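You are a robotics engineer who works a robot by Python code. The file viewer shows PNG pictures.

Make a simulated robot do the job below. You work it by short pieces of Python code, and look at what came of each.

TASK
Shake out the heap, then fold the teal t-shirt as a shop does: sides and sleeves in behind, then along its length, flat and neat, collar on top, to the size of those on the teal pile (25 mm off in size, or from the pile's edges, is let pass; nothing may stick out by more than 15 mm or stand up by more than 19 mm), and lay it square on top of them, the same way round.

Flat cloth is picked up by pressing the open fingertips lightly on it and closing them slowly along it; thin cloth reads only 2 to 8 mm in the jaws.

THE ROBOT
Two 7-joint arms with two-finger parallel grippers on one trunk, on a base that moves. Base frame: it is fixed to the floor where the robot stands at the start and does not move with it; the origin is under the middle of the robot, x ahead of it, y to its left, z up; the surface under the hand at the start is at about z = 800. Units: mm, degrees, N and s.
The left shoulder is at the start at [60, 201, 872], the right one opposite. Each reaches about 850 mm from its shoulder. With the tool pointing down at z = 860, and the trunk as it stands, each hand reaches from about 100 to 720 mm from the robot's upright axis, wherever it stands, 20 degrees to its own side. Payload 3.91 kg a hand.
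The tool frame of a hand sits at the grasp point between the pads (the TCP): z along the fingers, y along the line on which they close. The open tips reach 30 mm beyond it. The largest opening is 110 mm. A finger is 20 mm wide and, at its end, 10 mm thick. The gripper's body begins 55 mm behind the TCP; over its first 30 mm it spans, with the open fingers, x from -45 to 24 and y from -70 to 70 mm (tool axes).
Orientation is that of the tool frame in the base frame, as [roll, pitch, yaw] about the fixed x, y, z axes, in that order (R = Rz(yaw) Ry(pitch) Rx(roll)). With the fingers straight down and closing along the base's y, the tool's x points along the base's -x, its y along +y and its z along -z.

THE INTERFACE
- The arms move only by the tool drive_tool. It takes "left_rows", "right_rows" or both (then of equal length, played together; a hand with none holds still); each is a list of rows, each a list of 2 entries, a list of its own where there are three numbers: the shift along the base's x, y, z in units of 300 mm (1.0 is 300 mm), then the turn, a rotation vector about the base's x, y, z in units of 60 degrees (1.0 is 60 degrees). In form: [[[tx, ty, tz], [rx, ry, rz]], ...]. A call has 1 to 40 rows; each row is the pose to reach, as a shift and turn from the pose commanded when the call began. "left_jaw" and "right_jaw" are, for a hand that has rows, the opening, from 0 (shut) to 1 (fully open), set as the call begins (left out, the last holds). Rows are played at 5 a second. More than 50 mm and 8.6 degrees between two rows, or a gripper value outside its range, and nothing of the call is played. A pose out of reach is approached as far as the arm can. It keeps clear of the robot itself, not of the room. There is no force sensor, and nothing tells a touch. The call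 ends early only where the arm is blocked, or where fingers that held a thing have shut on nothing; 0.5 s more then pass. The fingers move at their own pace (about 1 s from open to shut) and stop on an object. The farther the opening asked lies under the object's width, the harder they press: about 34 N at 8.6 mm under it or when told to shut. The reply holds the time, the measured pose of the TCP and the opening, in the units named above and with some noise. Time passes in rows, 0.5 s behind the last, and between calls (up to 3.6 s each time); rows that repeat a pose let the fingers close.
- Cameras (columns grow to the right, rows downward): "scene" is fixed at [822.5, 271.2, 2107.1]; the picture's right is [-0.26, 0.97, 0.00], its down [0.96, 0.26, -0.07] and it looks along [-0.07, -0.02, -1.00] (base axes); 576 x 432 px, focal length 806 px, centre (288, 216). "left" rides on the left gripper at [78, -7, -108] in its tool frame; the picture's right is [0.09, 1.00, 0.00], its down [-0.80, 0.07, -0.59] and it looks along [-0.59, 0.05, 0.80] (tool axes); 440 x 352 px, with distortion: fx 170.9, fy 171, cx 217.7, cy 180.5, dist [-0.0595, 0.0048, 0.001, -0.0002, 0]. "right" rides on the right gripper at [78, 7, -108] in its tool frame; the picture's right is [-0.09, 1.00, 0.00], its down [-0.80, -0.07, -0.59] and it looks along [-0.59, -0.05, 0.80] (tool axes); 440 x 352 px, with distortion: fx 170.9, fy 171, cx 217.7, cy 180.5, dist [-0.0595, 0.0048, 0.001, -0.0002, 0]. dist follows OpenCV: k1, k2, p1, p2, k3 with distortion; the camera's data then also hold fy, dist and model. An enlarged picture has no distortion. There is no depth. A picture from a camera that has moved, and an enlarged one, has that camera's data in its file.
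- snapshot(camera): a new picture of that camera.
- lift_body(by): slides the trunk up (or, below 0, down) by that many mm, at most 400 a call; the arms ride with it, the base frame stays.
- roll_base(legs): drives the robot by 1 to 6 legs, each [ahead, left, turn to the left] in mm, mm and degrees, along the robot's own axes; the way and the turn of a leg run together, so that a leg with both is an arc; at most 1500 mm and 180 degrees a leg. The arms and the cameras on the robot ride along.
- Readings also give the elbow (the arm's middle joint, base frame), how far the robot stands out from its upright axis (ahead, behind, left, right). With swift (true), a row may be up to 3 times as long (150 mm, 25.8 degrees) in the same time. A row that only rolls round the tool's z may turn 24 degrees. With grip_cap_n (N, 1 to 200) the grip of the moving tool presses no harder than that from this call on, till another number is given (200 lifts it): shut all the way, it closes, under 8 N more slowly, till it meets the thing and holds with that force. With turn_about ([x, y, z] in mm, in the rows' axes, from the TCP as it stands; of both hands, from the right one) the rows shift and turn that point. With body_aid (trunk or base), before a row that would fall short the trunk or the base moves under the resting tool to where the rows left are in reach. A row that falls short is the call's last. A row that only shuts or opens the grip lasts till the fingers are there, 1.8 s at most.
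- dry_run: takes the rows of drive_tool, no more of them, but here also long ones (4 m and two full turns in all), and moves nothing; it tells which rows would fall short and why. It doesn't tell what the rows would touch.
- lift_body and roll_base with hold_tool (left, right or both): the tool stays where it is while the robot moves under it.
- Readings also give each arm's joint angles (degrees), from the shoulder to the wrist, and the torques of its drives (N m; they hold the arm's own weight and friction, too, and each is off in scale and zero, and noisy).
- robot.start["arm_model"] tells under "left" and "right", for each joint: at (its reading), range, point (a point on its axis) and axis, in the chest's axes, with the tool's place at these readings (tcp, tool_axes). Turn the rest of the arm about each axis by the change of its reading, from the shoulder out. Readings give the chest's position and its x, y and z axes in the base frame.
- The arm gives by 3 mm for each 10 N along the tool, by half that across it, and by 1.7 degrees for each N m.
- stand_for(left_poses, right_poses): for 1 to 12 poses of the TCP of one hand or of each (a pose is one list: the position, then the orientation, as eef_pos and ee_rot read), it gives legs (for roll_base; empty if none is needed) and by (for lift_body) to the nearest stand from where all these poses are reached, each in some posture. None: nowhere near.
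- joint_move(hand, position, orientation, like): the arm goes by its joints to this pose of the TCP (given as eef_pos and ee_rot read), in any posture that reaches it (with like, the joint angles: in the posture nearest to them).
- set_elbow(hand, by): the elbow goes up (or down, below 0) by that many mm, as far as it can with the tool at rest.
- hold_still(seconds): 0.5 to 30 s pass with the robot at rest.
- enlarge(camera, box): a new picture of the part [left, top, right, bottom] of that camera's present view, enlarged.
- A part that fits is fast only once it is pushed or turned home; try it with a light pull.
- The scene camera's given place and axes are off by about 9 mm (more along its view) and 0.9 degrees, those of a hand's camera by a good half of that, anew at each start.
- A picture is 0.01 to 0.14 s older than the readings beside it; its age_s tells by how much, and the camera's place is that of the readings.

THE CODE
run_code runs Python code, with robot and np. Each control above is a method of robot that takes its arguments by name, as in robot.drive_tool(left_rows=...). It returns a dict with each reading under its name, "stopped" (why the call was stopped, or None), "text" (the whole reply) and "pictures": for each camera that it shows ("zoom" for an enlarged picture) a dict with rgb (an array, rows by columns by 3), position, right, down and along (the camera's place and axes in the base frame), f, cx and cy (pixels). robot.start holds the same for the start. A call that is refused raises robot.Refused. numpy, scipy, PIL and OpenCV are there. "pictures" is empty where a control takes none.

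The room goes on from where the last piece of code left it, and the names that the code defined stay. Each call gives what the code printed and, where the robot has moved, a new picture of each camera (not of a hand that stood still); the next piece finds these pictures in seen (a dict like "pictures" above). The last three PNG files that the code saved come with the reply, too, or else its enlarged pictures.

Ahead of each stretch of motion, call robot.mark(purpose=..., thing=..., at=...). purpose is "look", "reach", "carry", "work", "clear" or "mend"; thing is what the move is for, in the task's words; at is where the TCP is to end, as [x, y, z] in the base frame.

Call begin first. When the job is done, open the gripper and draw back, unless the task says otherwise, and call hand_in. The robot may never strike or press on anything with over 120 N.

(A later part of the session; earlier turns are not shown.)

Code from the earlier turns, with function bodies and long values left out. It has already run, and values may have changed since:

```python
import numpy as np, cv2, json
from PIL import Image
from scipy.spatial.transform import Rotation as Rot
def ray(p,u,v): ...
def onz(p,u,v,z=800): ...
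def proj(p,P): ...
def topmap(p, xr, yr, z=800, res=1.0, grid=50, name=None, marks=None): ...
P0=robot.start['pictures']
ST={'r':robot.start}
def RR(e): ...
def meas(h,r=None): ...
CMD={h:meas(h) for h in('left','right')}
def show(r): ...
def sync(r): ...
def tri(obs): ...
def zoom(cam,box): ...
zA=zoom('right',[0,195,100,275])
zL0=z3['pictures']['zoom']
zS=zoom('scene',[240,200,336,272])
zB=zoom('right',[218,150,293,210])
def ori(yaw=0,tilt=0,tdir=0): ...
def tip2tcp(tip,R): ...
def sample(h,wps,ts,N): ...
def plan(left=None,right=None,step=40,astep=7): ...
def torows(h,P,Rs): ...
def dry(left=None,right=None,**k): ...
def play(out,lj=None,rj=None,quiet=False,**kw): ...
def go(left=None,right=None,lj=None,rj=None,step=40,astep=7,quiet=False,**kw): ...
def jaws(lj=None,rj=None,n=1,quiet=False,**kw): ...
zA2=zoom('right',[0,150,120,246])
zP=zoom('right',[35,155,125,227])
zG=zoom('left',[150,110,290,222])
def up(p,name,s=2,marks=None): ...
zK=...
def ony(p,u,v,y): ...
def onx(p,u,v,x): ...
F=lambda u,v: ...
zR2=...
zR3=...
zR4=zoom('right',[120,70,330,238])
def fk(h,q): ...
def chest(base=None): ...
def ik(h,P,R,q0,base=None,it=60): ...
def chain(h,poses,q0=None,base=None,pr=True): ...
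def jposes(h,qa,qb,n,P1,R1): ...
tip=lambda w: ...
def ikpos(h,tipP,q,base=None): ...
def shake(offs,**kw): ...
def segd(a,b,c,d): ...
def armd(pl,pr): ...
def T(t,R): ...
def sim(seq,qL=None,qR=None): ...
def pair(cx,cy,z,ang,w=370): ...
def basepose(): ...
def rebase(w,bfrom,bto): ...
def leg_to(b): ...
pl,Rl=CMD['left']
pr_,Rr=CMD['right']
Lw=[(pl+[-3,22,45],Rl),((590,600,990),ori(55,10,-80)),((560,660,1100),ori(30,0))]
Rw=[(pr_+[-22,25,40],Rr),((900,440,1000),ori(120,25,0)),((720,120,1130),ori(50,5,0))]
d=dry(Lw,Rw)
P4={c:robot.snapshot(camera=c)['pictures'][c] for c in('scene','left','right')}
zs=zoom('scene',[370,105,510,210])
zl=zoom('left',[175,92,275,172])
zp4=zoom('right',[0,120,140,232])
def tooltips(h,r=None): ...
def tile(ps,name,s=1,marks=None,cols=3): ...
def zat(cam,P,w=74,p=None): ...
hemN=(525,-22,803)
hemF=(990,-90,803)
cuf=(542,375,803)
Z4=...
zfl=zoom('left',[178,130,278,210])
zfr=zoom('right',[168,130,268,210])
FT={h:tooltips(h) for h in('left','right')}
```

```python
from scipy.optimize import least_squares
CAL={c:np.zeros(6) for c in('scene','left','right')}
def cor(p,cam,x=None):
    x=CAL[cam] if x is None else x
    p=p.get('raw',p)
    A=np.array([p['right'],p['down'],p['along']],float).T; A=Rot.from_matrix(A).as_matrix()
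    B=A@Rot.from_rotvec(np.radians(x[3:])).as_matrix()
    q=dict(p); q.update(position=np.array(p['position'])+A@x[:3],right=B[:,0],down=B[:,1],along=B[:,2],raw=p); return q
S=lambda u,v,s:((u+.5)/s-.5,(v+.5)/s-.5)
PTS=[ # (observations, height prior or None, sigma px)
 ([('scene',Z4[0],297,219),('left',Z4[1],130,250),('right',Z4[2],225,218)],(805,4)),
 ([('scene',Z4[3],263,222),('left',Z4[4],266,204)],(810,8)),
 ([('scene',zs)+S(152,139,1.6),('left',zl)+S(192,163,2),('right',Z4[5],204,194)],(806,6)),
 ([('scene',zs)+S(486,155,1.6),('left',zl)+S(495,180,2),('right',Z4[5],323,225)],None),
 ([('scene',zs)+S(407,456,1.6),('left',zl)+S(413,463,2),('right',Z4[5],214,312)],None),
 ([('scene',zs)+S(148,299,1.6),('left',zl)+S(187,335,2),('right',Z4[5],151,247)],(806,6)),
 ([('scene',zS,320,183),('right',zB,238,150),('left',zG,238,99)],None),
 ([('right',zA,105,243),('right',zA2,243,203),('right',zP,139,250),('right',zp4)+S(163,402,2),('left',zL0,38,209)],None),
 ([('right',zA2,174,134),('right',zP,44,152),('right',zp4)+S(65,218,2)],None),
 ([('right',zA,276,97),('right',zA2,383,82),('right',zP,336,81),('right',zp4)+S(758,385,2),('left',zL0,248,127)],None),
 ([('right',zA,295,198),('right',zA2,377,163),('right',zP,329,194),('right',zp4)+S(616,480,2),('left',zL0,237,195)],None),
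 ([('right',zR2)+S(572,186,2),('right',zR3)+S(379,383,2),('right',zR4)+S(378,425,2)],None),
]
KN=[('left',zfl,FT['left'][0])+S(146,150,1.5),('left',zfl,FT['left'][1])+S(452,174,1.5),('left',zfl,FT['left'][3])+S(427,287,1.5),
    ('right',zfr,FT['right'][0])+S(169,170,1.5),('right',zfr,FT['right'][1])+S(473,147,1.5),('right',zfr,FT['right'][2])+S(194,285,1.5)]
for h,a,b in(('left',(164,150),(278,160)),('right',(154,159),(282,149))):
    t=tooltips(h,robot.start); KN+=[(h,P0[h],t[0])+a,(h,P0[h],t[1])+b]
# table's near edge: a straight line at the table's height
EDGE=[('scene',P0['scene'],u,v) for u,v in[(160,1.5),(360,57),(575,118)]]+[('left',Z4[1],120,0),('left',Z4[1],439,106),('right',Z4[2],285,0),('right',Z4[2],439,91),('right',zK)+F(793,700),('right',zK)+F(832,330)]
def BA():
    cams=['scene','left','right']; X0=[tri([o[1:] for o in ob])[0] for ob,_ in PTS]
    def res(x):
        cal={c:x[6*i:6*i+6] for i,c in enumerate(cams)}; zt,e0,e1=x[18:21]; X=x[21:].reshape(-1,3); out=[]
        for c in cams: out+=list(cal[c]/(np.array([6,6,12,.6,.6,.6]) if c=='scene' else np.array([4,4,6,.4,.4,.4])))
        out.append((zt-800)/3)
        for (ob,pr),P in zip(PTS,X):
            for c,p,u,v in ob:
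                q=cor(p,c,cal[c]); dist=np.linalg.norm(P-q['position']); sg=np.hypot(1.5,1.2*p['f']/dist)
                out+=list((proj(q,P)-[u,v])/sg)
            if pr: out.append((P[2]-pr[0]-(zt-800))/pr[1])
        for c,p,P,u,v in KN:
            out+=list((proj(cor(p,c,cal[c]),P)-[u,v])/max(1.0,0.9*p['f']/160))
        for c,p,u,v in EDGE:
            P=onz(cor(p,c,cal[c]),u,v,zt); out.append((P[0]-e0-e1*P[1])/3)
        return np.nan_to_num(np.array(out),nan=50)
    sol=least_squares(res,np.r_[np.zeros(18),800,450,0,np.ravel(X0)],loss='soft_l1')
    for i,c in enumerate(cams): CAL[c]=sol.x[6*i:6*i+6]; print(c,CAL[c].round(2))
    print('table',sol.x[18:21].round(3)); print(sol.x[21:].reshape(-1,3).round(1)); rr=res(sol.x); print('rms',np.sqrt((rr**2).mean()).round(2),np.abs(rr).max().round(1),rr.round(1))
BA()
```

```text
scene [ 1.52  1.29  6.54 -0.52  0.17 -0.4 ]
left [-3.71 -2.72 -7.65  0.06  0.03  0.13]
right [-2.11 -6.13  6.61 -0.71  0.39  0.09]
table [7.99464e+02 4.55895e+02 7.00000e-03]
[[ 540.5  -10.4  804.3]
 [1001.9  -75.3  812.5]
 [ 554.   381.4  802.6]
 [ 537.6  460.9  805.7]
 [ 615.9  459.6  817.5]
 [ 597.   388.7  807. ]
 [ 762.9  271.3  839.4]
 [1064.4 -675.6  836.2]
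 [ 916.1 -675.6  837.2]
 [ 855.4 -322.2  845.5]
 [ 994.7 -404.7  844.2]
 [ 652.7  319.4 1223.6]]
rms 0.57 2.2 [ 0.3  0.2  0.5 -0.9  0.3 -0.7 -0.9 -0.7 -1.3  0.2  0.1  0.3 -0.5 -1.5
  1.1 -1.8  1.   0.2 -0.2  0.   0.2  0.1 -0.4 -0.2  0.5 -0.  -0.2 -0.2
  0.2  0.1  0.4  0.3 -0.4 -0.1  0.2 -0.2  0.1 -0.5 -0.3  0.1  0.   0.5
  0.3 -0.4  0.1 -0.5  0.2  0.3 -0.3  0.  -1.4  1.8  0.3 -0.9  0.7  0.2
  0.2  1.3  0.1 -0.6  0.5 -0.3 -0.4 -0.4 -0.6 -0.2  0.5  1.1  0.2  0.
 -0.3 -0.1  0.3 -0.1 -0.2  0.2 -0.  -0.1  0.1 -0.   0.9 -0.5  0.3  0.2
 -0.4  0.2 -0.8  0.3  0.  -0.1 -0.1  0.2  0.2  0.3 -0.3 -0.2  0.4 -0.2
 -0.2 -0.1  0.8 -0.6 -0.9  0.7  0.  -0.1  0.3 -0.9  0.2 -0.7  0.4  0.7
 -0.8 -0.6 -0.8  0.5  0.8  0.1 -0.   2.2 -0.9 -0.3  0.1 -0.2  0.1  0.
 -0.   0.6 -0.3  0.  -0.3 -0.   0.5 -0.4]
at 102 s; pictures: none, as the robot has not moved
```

```python
def snap(c): return cor(robot.snapshot(camera=c)['pictures'][c],c)
def zoomc(c,box): return cor(zoom(c,box),c)
def zatc(c,P,w=74):
    p=snap(c); return cor(zat(c,P,w,p),c)
def hires(cam='scene',n=2,region=None):
    H,W=(432,576) if cam=='scene' else (352,440)
    l,t,r_,b=region or (0,0,W,H); w=(r_-l)/n; h=(b-t)/n
    return [zoomc(cam,[l+i*w,t+j*h,l+(i+1)*w,t+(j+1)*h]) for i in range(n) for j in range(n)]
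def mosaic(ps,xr,yr,z=803,res=1.0,name='a.png',grid=50,marks=None,lines=None,gamma=0.7):
    acc=None
    for p in ps:
        im=topmap(p,xr,yr,z,res,grid=0); q=dict(p); q['rgb']=np.full_like(p['rgb'],255); m=topmap(q,xr,yr,z,res,grid=0)[...,0]>120
        if acc is None: acc=np.zeros_like(im)
        full=topmap(q,xr,yr,z,res,grid=0)[...,0]>250
        acc[full]=im[full]
    raw=acc.copy(); im=(255*(acc/255.)**gamma).astype(np.uint8); ov=im.copy()
    px=lambda m:(int(round((yr[1]-m[1])/res)),int(round((xr[1]-m[0])/res)))
    gx=range(int(np.ceil(xr[0]/grid))*grid,int(xr[1])+1,grid); gy=range(int(np.ceil(yr[0]/grid))*grid,int(yr[1])+1,grid)
    for x in gx: cv2.line(ov,px((x,yr[1])),px((x,yr[0])),(255,255,255),1)
    for y in gy: cv2.line(ov,px((xr[0],y)),px((xr[1],y)),(255,255,255),1)
    im=cv2.addWeighted(ov,0.18,im,0.82,0)
    for x in gx: cv2.putText(im,str(x),(2,px((x,0))[1]-2),0,0.38,(255,255,0),1)
    for y in gy: cv2.putText(im,str(y),(px((0,y))[0]+2,11),0,0.38,(255,255,0),1)
    for m in (marks or []): cv2.circle(im,px(m),4,(255,0,0),1)
    for ln in (lines or []):
        for a,b in zip(ln[:-1],ln[1:]): cv2.line(im,px(a),px(b),(255,60,60),1)
    Image.fromarray(im).save(name); return raw
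def scenemap(xr=(440,1120),yr=(-180,680),z=805,res=0.85,**k):
    ps=[snap('scene')]+hires('scene',2); return mosaic(ps,xr,yr,z,res,**k)
m0=scenemap()
x=mosaic([cor(zp4,'right')],(800,1200),(-740,-260),z=843,res=0.7,name='b.png')
x=mosaic([cor(zP,'right')],(800,1200),(-740,-260),z=843,res=0.7,name='c.png')
```

```text
at 102 s; pictures: a.png, b.png, c.png
```

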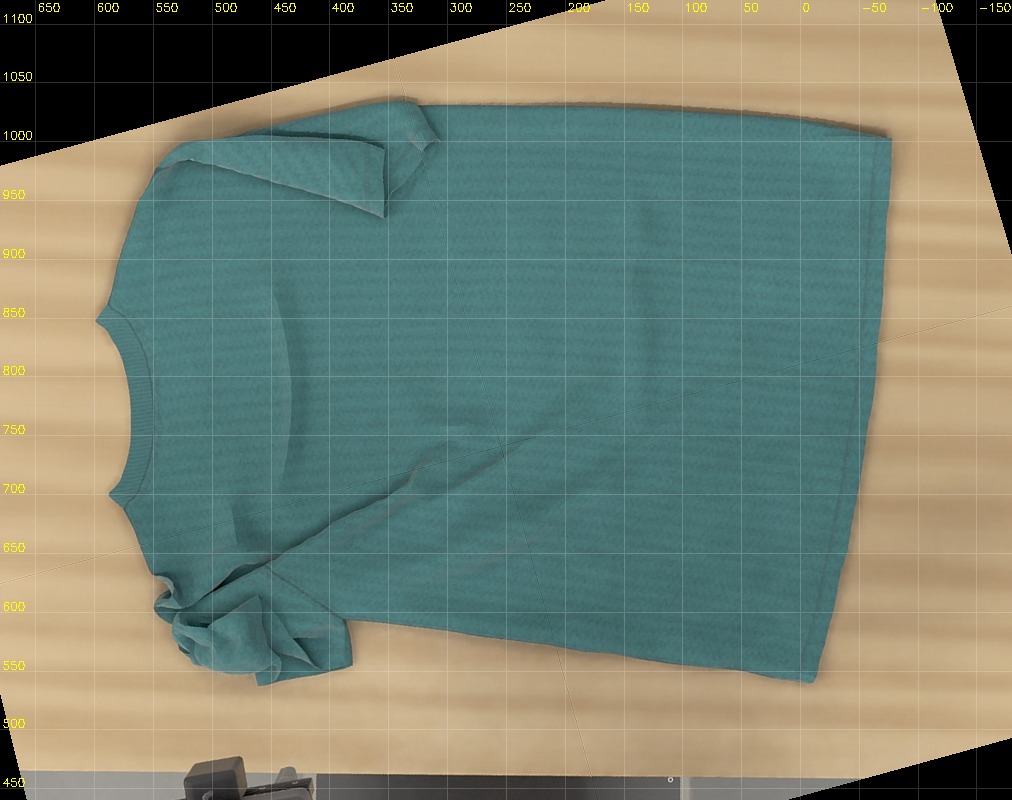

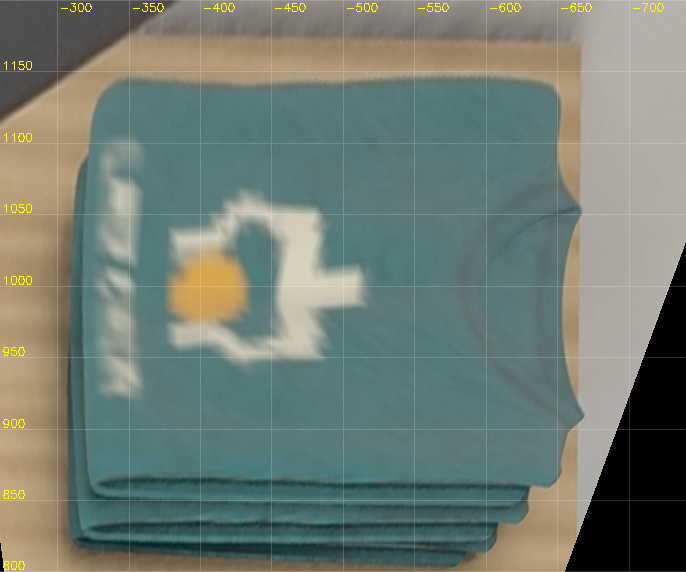

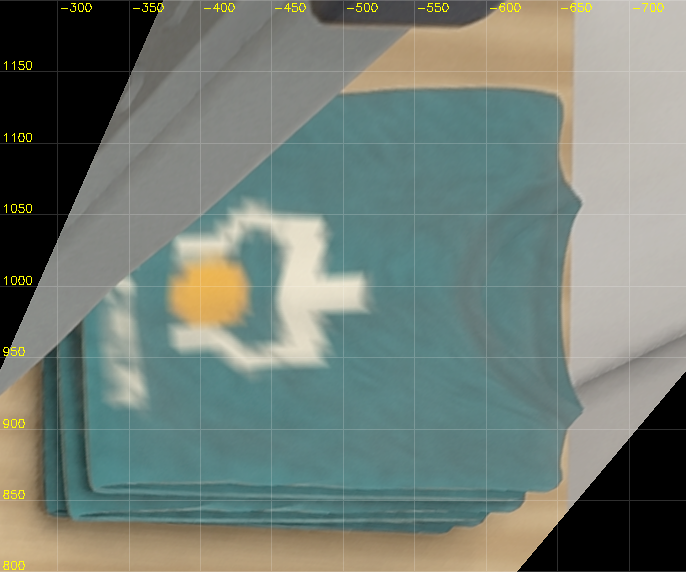

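```python
cs,cl=cor(zs,'scene'),cor(zl,'left')
for a,b in [((600,398),(575,439)),((390,215),(393,275)),((725,410),(685,400)),((768,510),(708,505)),((350,548),(365,528))]:
    print(tri([(cs,)+S(*a,1.6),(cl,)+S(*b,2)]))
robot.mark(purpose='reach',thing="the t-shirt's near sleeve and hem corner",at=[608,470,845])
r=robot.roll_base(legs=[leg_to((135,225,0))]); sync(r)
Lw=[T((604,472,885),ori(-78))]; Rw=[T((551,10,880),ori(95))]
d=dry(Lw,Rw)
if 'every row' in d['text']:
    r=go(Lw,Rw,lj=0.4,rj=0.46)
    gl=zatc('left',(612,465,817),130); gr=zatc('right',(541,-5,804),130)
    tile([gl,gr],'a.png',s=1.6,marks=[[(615.9,459.6,817.5),(537.6,460.9,805.7)],[(540.5,-10.4,804.3)]],cols=2)
```

```text
(array([592.4, 499.5, 828.9]), [0.2, 0.2])
(array([562.1, 439.3, 825.6]), [0.3, 0.3])
(array([582.6, 533.9, 803.3]), [0.5, 0.5])
(array([606.2, 547.3, 818.5]), [0.1, 0.1])
(array([641.4, 452. , 813.4]), [0.6, 0.6])
13 rows: every row is in reach
t 106.9 stopped None base [131.9, 227.2, -0.1] chest z 1131.9 out [530.0, 290.0, 380.0, 320.0]
  left [603.5, 472.2, 914.5] [-180.0, 0.0, 102.0] w 43.5 q [7.7, 41.2, 1.9, 102.0, -34.5, 39.6, -56.8] tq [-4.49, -14.07, 2.19, -3.67, 0.11, 0.08, -0.08] elb [415.0, 544.0, 1361.0] err [-0.5  0.2 -0.5]
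  right [550.4, 11.1, 909.3] [-180.0, 0.1, -85.0] w 50.5 q [-35.4, 52.0, -51.0, 113.8, 35.6, 31.7, -128.0] tq [-3.51, -10.75, -1.27, -3.51, 0.0, -0.03, 0.06] elb [410.0, 99.0, 1381.0] err [-0.6  1.1 -0.7]
at 107 s; pictures: scene, right, left, a.png
```

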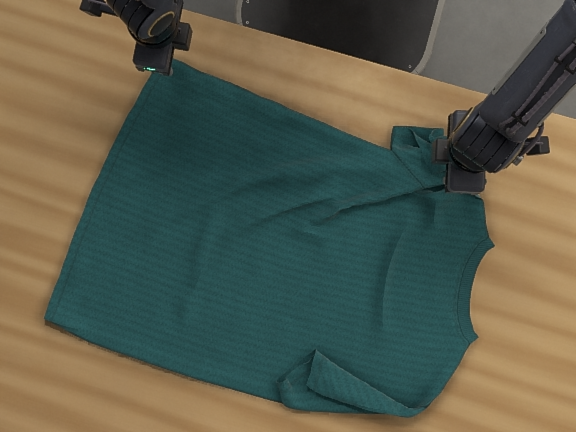

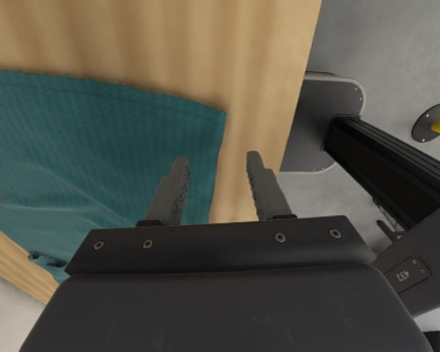

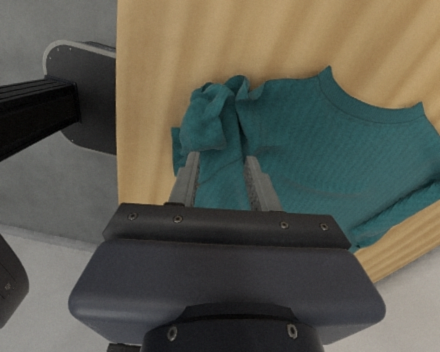

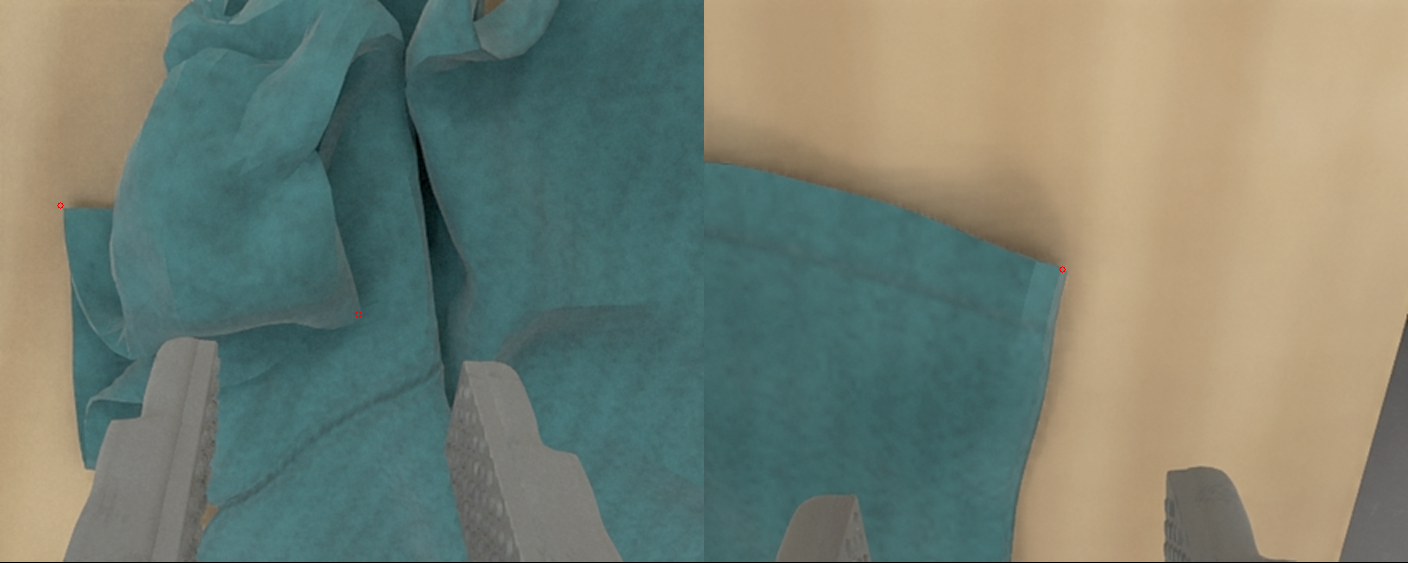

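```python
sync(ST['r'])
Lw=[T((599,468,835),ori(-66)),T((598,467,813),ori(-66))]; Rw=[T((555,10,818),ori(84)),T((555,10,798),ori(84))]
robot.mark(purpose='reach',thing="the t-shirt's near sleeve and hem corner",at=Lw[-1][0].round().tolist())
r=go(Lw,Rw,step=[30,10])
gl0=zatc('left',tip(CMD['left']),110); gr0=zatc('right',tip(CMD['right']),110)
r=jaws(lj=0,rj=0,grip_cap_n=7)
gl=zatc('left',tip(CMD['left']),110); gr=zatc('right',tip(CMD['right']),110)
tile([gl0,gr0,gl,gr],'a.png',s=1.4,cols=2)
```

```text
t 108.3 stopped None base [131.8, 227.2, -0.1] chest z 1131.2 out [530.0, 290.0, 360.0, 320.0]
  left [598.4, 467.8, 842.9] [-179.7, 0.0, 114.1] w 43.5 q [5.9, 51.2, -4.4, 101.1, -34.8, 29.5, -43.6] tq [-4.69, -13.86, 1.46, -2.82, 0.0, 0.01, -0.04] elb [456.0, 526.0, 1321.0] err [ 0.4  0.8 -0.1]
  right [556.1, 9.7, 832.1] [-179.6, 0.0, -96.3] w 50.3 q [-25.0, 61.5, -41.8, 110.3, 45.8, 22.3, -125.6] tq [-3.29, -9.55, 0.08, -1.72, 0.07, -0.09, 0.01] elb [463.0, 88.0, 1326.0] err [ 1.1 -0.3  4.1]
t 112.3 stopped None base [131.9, 227.2, -0.1] chest z 1131.0 out [530.0, 290.0, 360.0, 320.0]
  left [598.5, 466.9, 843.4] [-179.9, 0.1, 114.1] w 4.2 q [5.7, 51.1, -4.5, 101.3, -34.9, 29.2, -43.3] tq [-4.6, -13.98, 1.62, -2.51, 0.05, 0.03, -0.02] elb [456.0, 526.0, 1322.0] err [ 0.5 -0.1  0.4]
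  right [557.9, 9.5, 832.2] [-179.4, -0.2, -96.3] w 9.1 q [-25.0, 61.5, -41.7, 110.2, 45.5, 22.0, -125.3] tq [-2.81, -8.47, -0.53, -0.49, -0.25, 0.36, 0.08] elb [463.0, 88.0, 1326.0] err [ 2.9 -0.5  4.2]
at 112 s; pictures: scene, right, left, a.png
```

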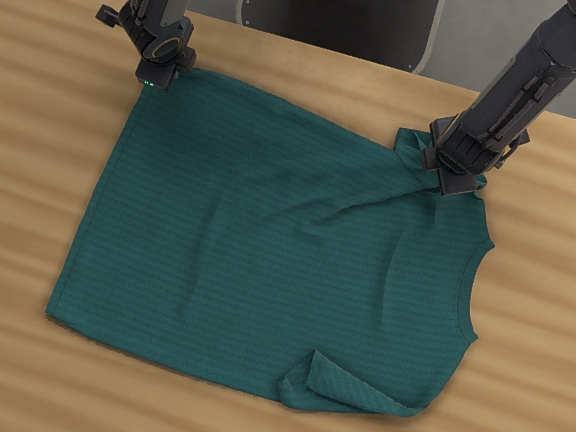

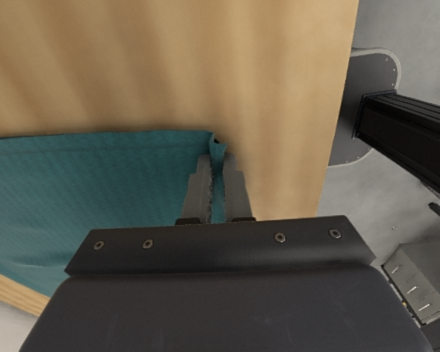

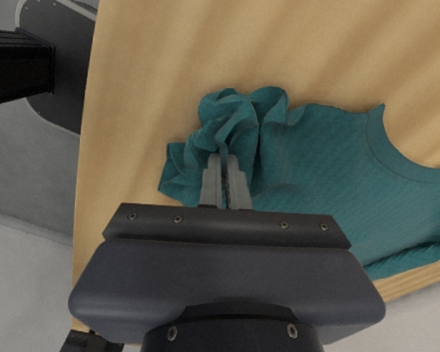

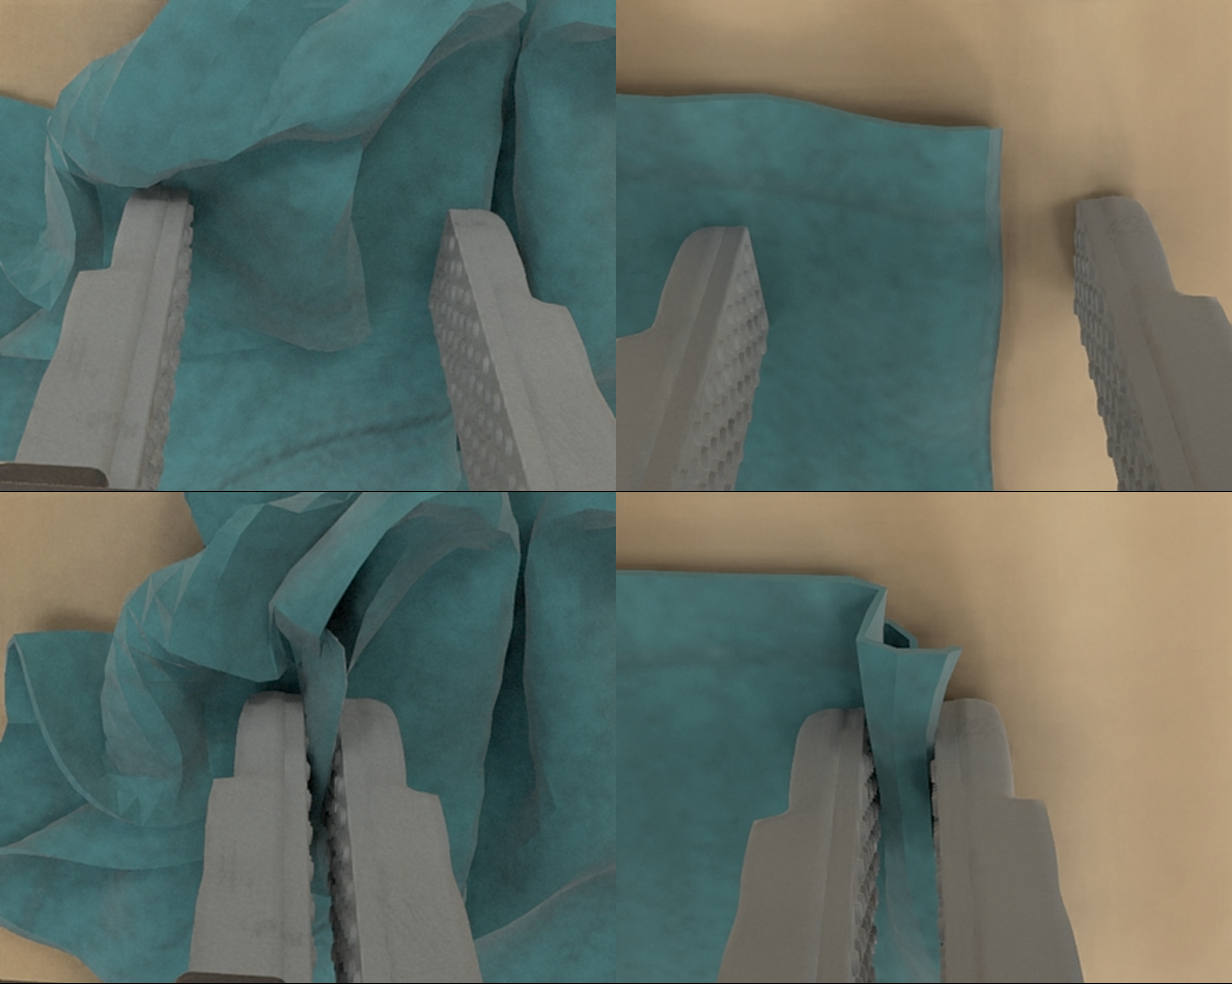

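```python
Lw=[T((590,470,865),ori(-68)),T((530,475,915),ori(-80)),T((460,468,880),ori(-90,5,0)),T((428,458,830),ori(-95,8,0))]
Rw=[T((555,6,830),ori(84)),T((552,-20,875),ori(86)),T((548,-40,855),ori(88)),T((545,-46,818),ori(90))]
d=dry(Lw,Rw,step=25)
if 'every row' in d['text']:
    robot.mark(purpose='work',thing="spread the t-shirt's near sleeve and side",at=Lw[-1][0].round().tolist())
    r=go(Lw,Rw,lj=0,rj=0,step=[15,25,25,22],grip_cap_n=200)
    m1=scenemap(xr=(380,1100))
```

```text
11 rows: every row is in reach
t 115.5 stopped None base [131.9, 227.2, -0.1] chest z 1131.1 out [470.0, 290.0, 330.0, 380.0]
  left [424.1, 456.2, 861.0] [172.0, 0.0, 85.0] w 3.4 q [-31.8, 57.3, -50.8, 142.1, -55.1, -26.3, -41.2] tq [-1.97, -8.56, -3.13, 1.13, 0.14, 1.01, -0.07] elb [436.0, 350.0, 1354.0] err [ 0.3 -1.8  1.3]
  right [545.1, -45.8, 849.3] [179.8, 0.3, -89.8] w 3.2 q [-18.5, 55.5, -43.7, 111.6, 40.5, 23.8, -136.7] tq [-2.5, -11.98, -3.18, -3.15, -0.25, -1.02, 0.07] elb [458.0, 43.0, 1341.0] err [0.1 0.2 1.3]
at 116 s; pictures: scene, right, left, a.png
```

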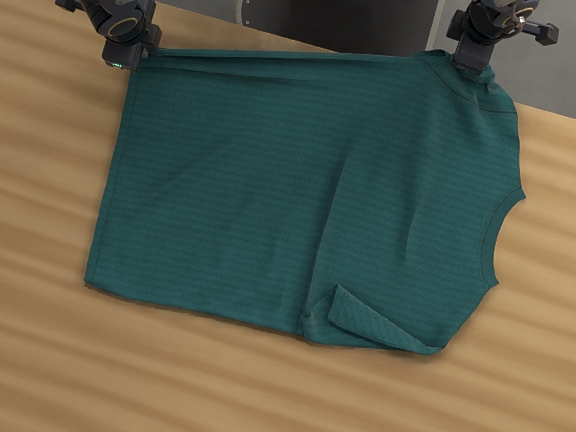

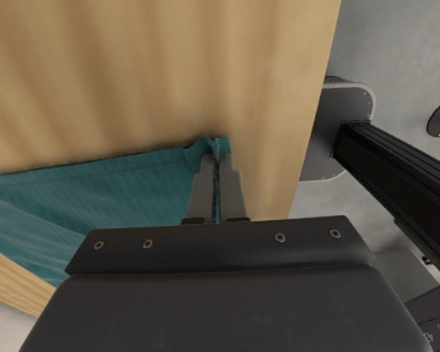

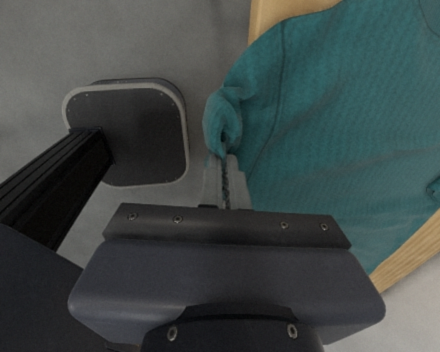

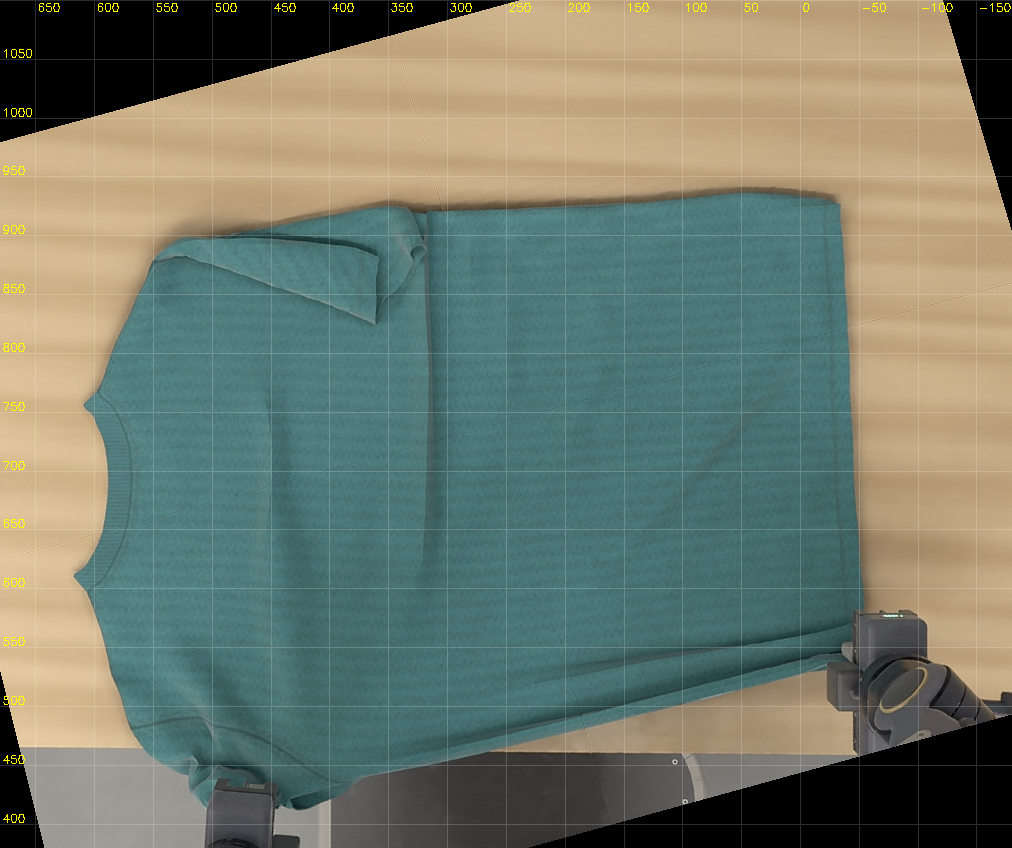

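```python
a=zoomc('left',[150,0,330,200]); b=zoomc('scene',[400,20,540,125]); c=zoomc('right',[130,90,290,218])
up(a,'a.png',2);up(b,'b.png',1.5);up(c,'c.png',2)
```

```text
at 116 s; pictures: a.png, b.png, c.png
```

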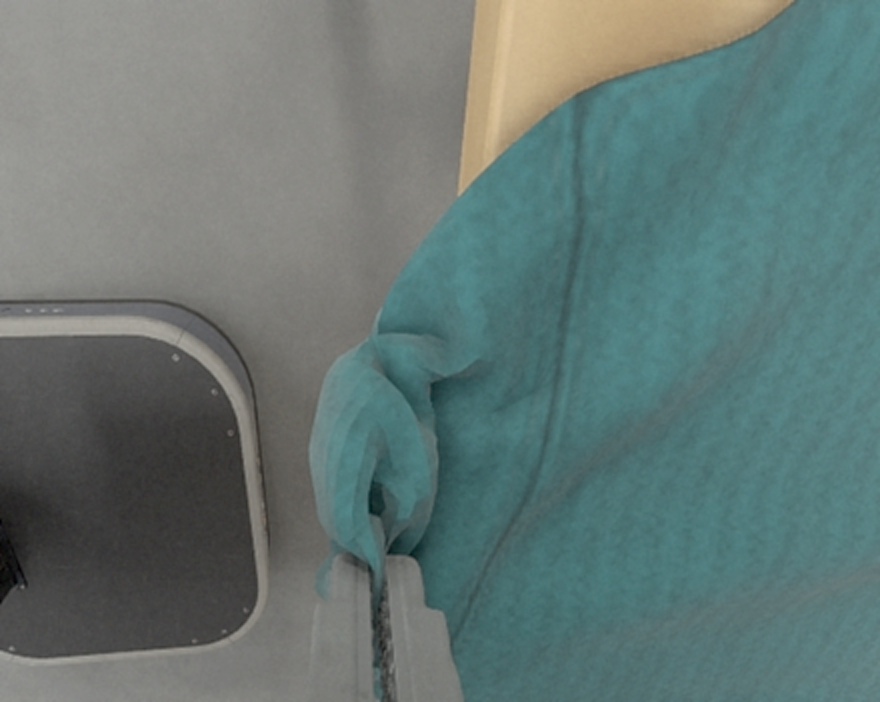

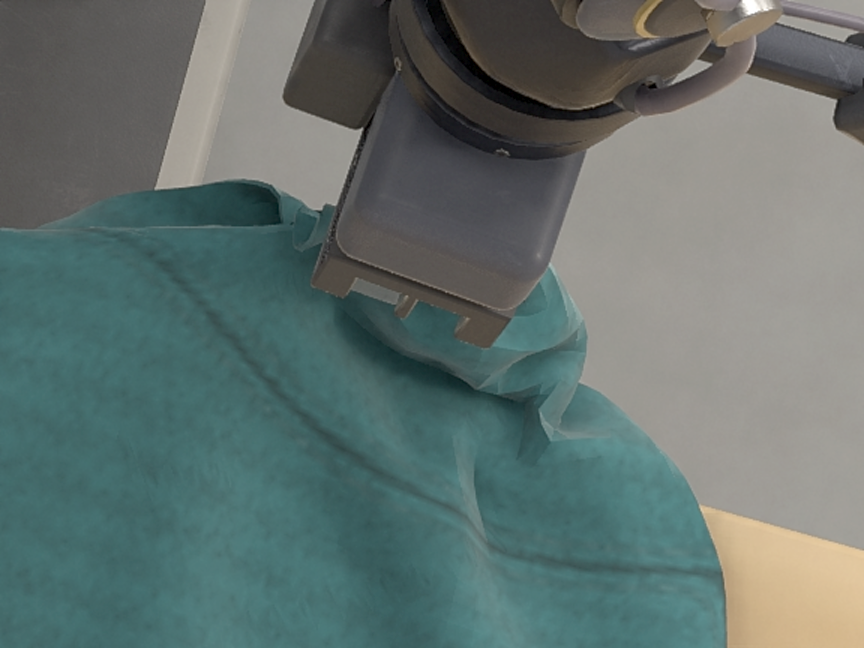

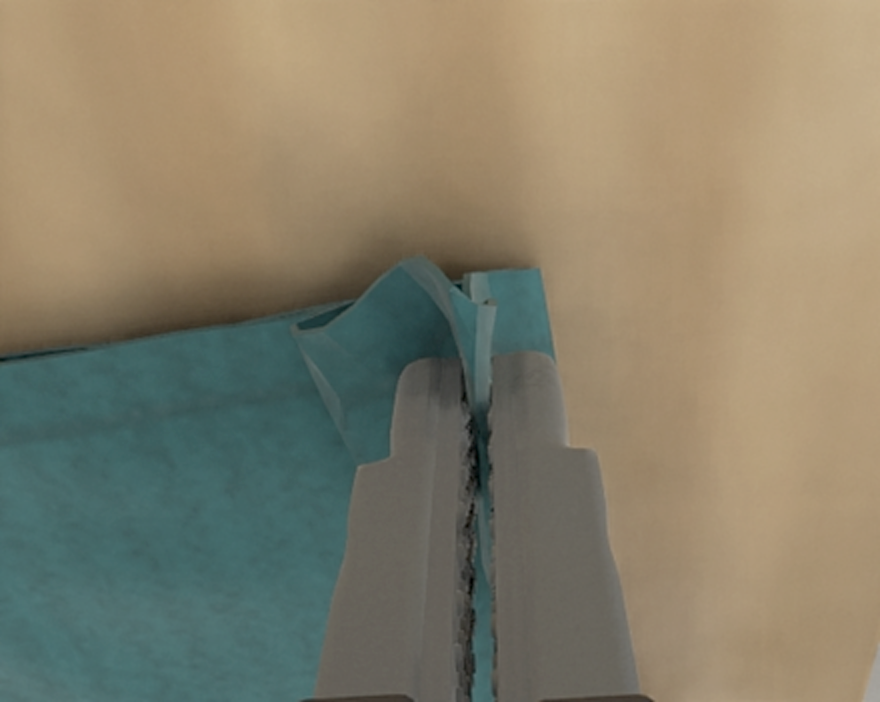

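```python
robot.mark(purpose='mend',thing="the t-shirt's bunched near sleeve",at=[420,455,960])
r=jaws(lj=0.45,quiet=True)
Lw=[T((424,458,880),ori(-92,6,0)),T((450,470,960),ori(-80,3,0))]
Rw=[T((520,-46,822),ori(90)),T((492,-50,809),ori(90))]
r=go(Lw,Rw,step=25)
m1=scenemap(xr=(380,1100))
```

```text
t 118.8 stopped None base [131.9, 227.2, -0.1] chest z 1131.9 out [420.0, 290.0, 380.0, 380.0]
  left [449.5, 470.0, 990.6] [177.2, 0.4, 100.0] w 49.4 q [1.3, 11.5, -2.8, 134.1, -35.1, 35.1, -55.4] tq [-1.74, -6.79, 1.29, -2.98, -0.04, -0.07, -0.02] elb [261.0, 544.0, 1443.0] err [1.1 0.  0.6]
  right [492.3, -50.6, 839.6] [-180.0, 0.0, -89.9] w 3.2 q [-11.6, 51.0, -36.6, 121.4, 41.3, 12.2, -143.0] tq [-4.25, -10.2, -0.85, -1.65, -0.1, 0.05, 0.09] elb [450.0, 2.0, 1350.0] err [ 0.3 -0.6  0.6]
at 119 s; pictures: scene, right, left, a.png
```

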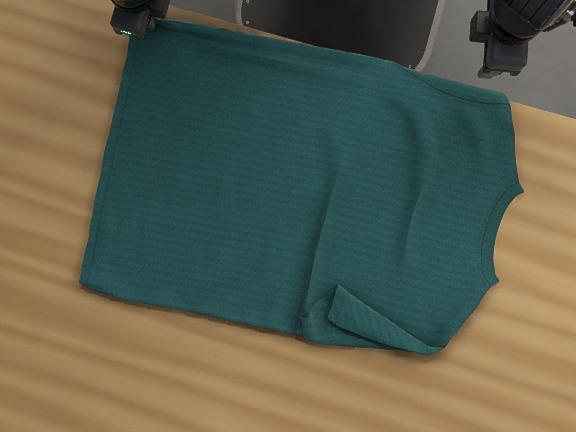

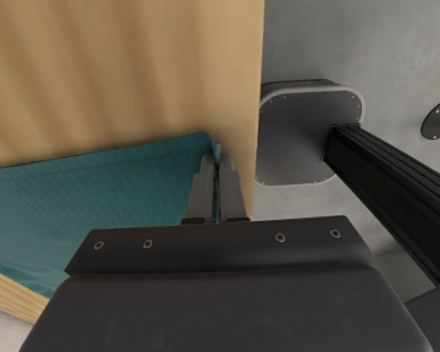

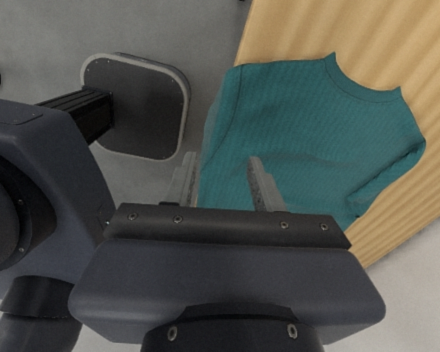

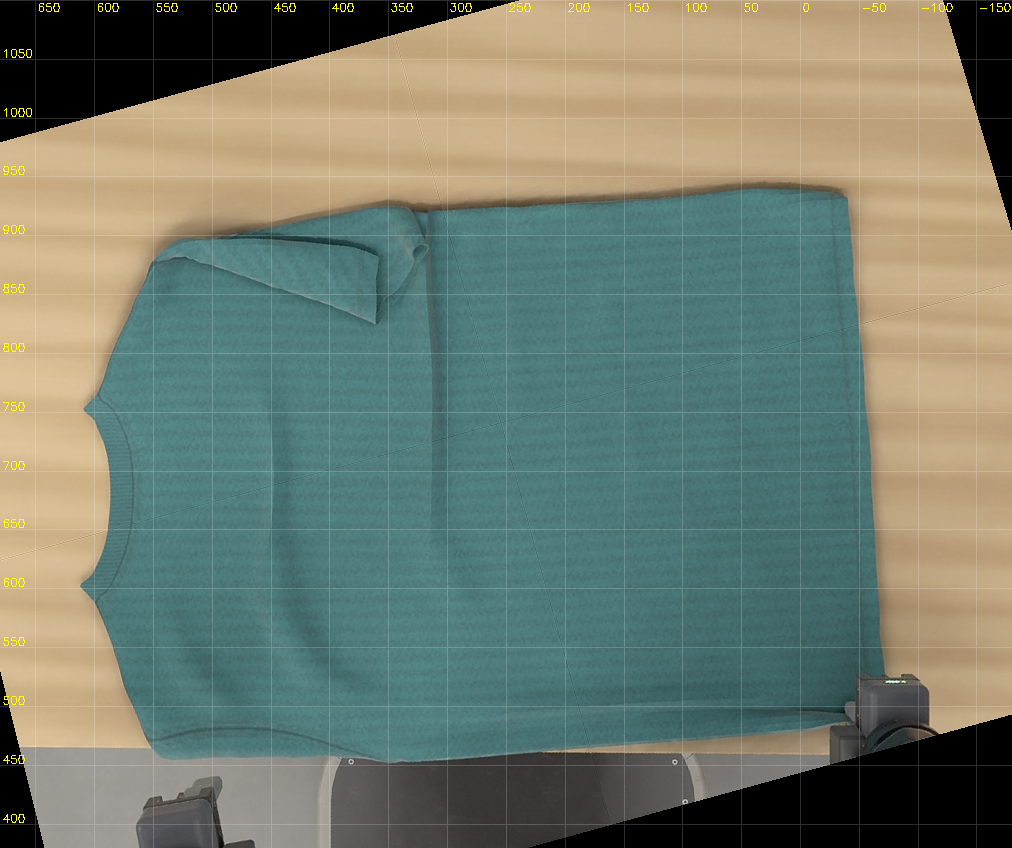

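```python
robot.mark(purpose='clear',thing="the t-shirt's near hem corner",at=[600,-50,1010])
r=jaws(rj=0.42,quiet=True)
r=go(None,[T((490,-52,850),ori(90)),T((540,-50,930),ori(90)),T((620,-45,970),ori(90))],step=[20,40,45],quiet=True)
a=zoomc('scene',[290,262,450,382]); b=zoomc('scene',[290,275,386,347]); up(a,'a.png',1.6); up(b,'b.png',1.6)
fs1=a; fs2=b
fl=zatc('left',(880,420,815),90); up(fl,'c.png',2)
```

```text
at 122 s; pictures: scene, right, a.png, b.png, c.png
```

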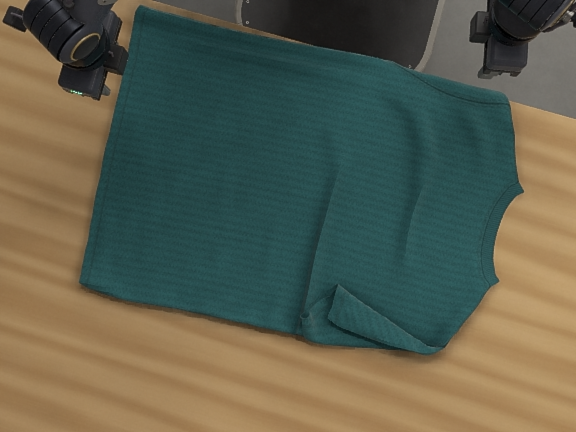

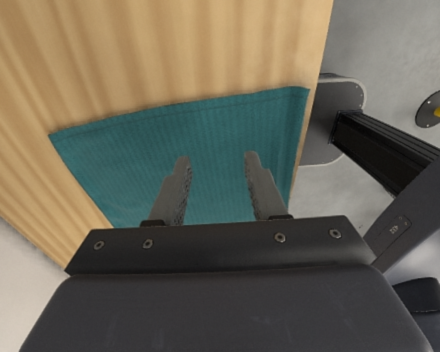

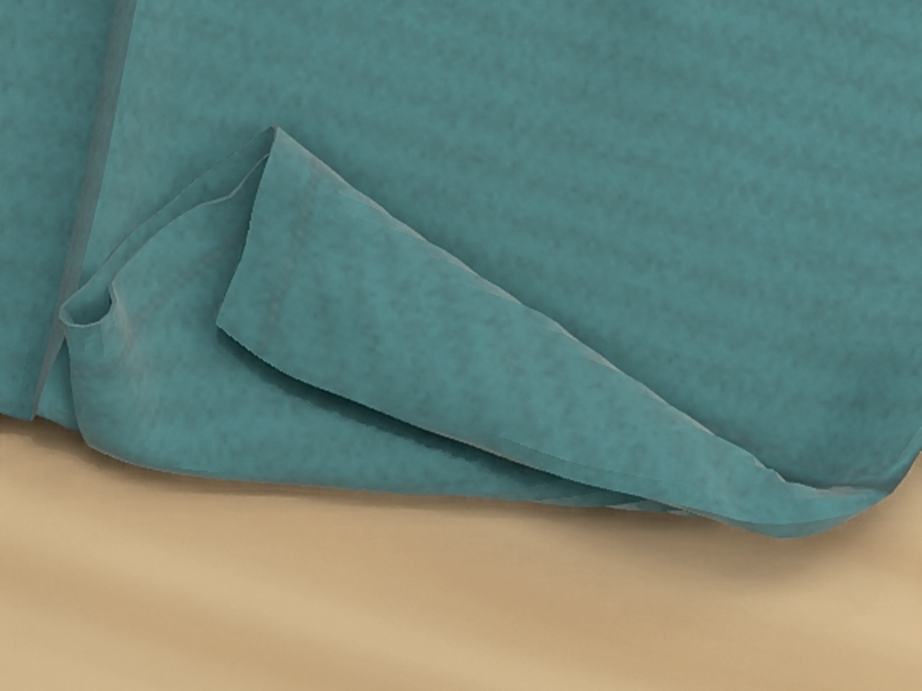

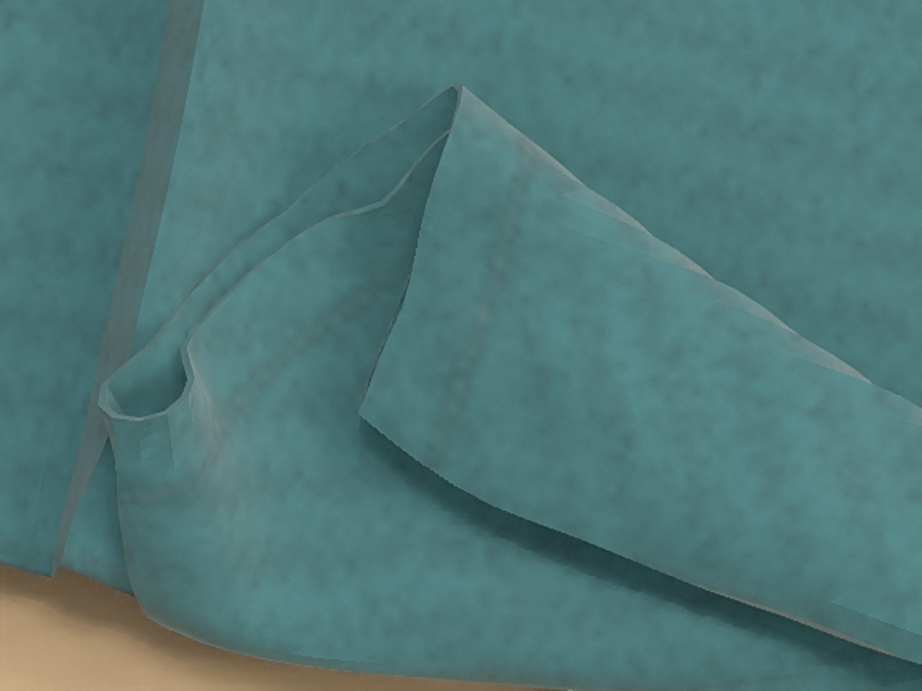

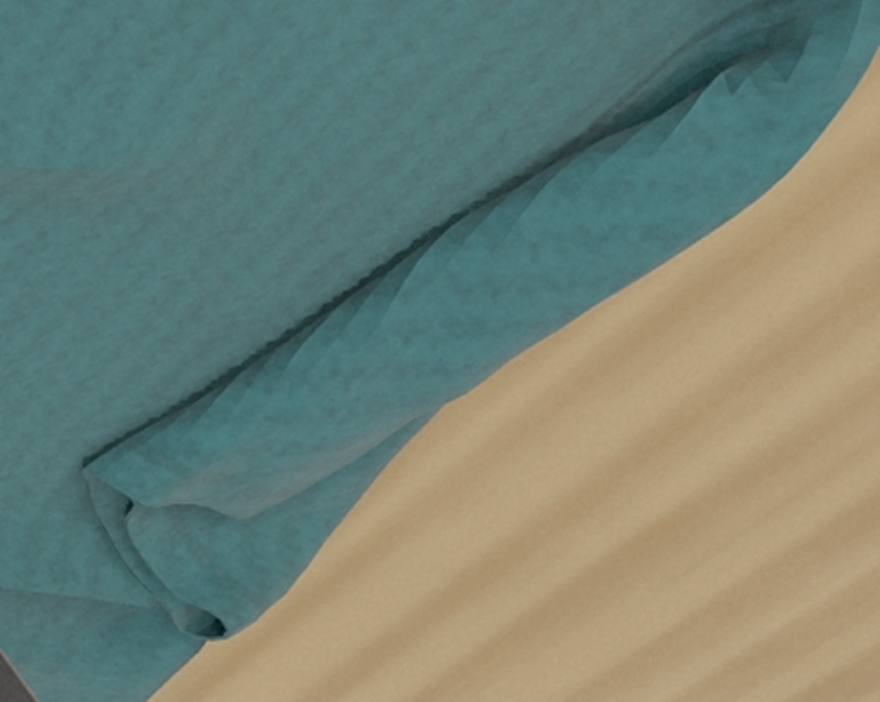

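```python
for a,b in [((361,413),(245,518)),((458,86),(84,465)),((105,405),(218,638))]:
    print(tri([(fs2,)+S(*a,1.6),(fl,)+S(*b,2)]))
robot.mark(purpose='reach',thing="the t-shirt's far cuff and far hem corner",at=[885,372,845])
r=robot.roll_base(legs=[leg_to((400,235,0))]); sync(r); show(r)
Lw=[T((800,420,960),ori(0)),T((880,375,880),ori(80))]; Rw=[T((905,-30,930),ori(90)),T((921,-20,872),ori(90))]
d=dry(Lw,Rw)
```

```text
(array([880.7, 356.7, 815.2]), [2.1, 2.1])
(array([824.5, 358.9, 806.5]), [2.0, 2.0])
(array([890.8, 317.2, 829.7]), [0.3, 0.3])
t 124.5 stopped None base [399.2, 233.1, 0.1] chest z 1132.0 out [540.0, 290.0, 380.0, 380.0]
  left [716.0, 478.2, 990.1] [177.1, 0.4, 100.1] w 49.4 q [1.2, 11.5, -2.9, 134.2, -35.3, 34.9, -55.1] tq [-2.03, -7.05, 1.41, -2.96, 0.06, 0.03, -0.04] elb [528.0, 552.0, 1443.0] err [0. 0. 0.]
  right [888.3, -37.3, 1000.3] [179.8, -0.1, -89.9] w 46.8 q [-34.5, 49.1, -62.6, 95.3, 28.5, 54.1, -121.4] tq [-5.0, -11.25, -2.56, -4.77, -0.12, -0.07, 0.09] elb [671.0, 94.0, 1390.0] err [0. 0. 0.]
23 rows: every row is in reach
at 125 s; pictures: scene, right, left
```

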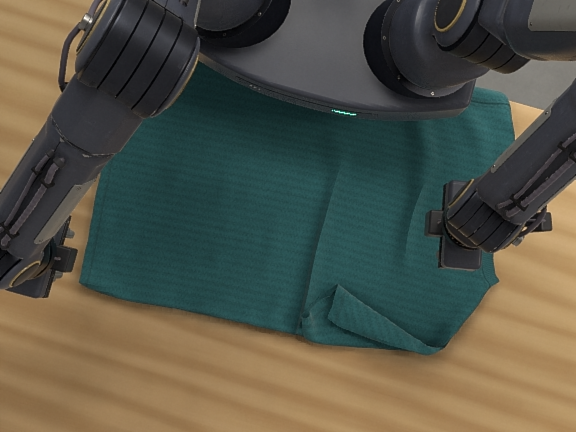

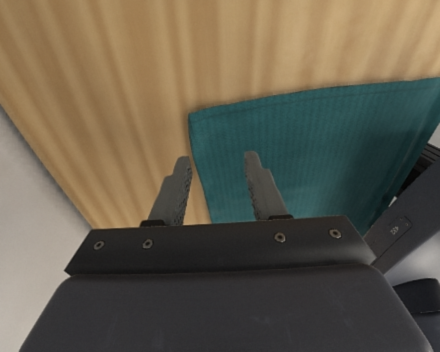

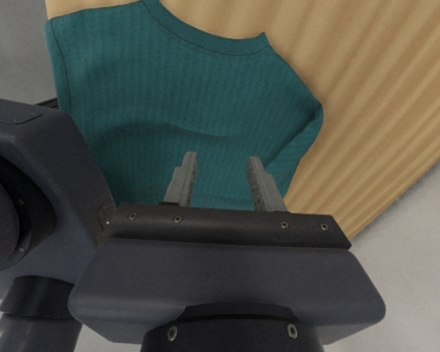

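```python
Lw=[T((884,385,862),ori(-90))]; Rw=[T((921,-20,860),ori(90))]
fl1=zatc('left',(880,420,815),100)
r=go(Lw,Rw,lj=0.36,rj=0.46)
fl2=zatc('left',(885,400,815),120); gr=zatc('right',(930,-35,805),120)
up(fl2,'a.png',2); up(gr,'b.png',2,marks=[(932,-40,805)]); up(fl1,'c.png',2)
```

```text
t 126.7 stopped None base [399.1, 233.1, 0.1] chest z 1131.4 out [580.0, 290.0, 330.0, 360.0]
  left [883.9, 385.0, 892.4] [179.8, -0.1, 90.2] w 39.4 q [-3.7, 50.0, 1.9, 98.6, -36.1, 38.7, -55.0] tq [-4.6, -14.59, 2.32, -3.44, 0.12, 0.1, -0.08] elb [719.0, 495.0, 1342.0] err [-0.1  0.   0.4]
  right [920.0, -20.4, 889.8] [-179.9, 0.0, -89.9] w 50.7 q [-24.4, 62.7, -52.0, 89.6, 36.7, 44.1, -123.0] tq [-5.04, -14.24, -2.33, -4.05, -0.11, 0.0, 0.06] elb [734.0, 97.0, 1320.0] err [-1.  -0.4 -0.2]
at 127 s; pictures: scene, right, left, a.png, b.png, c.png
```

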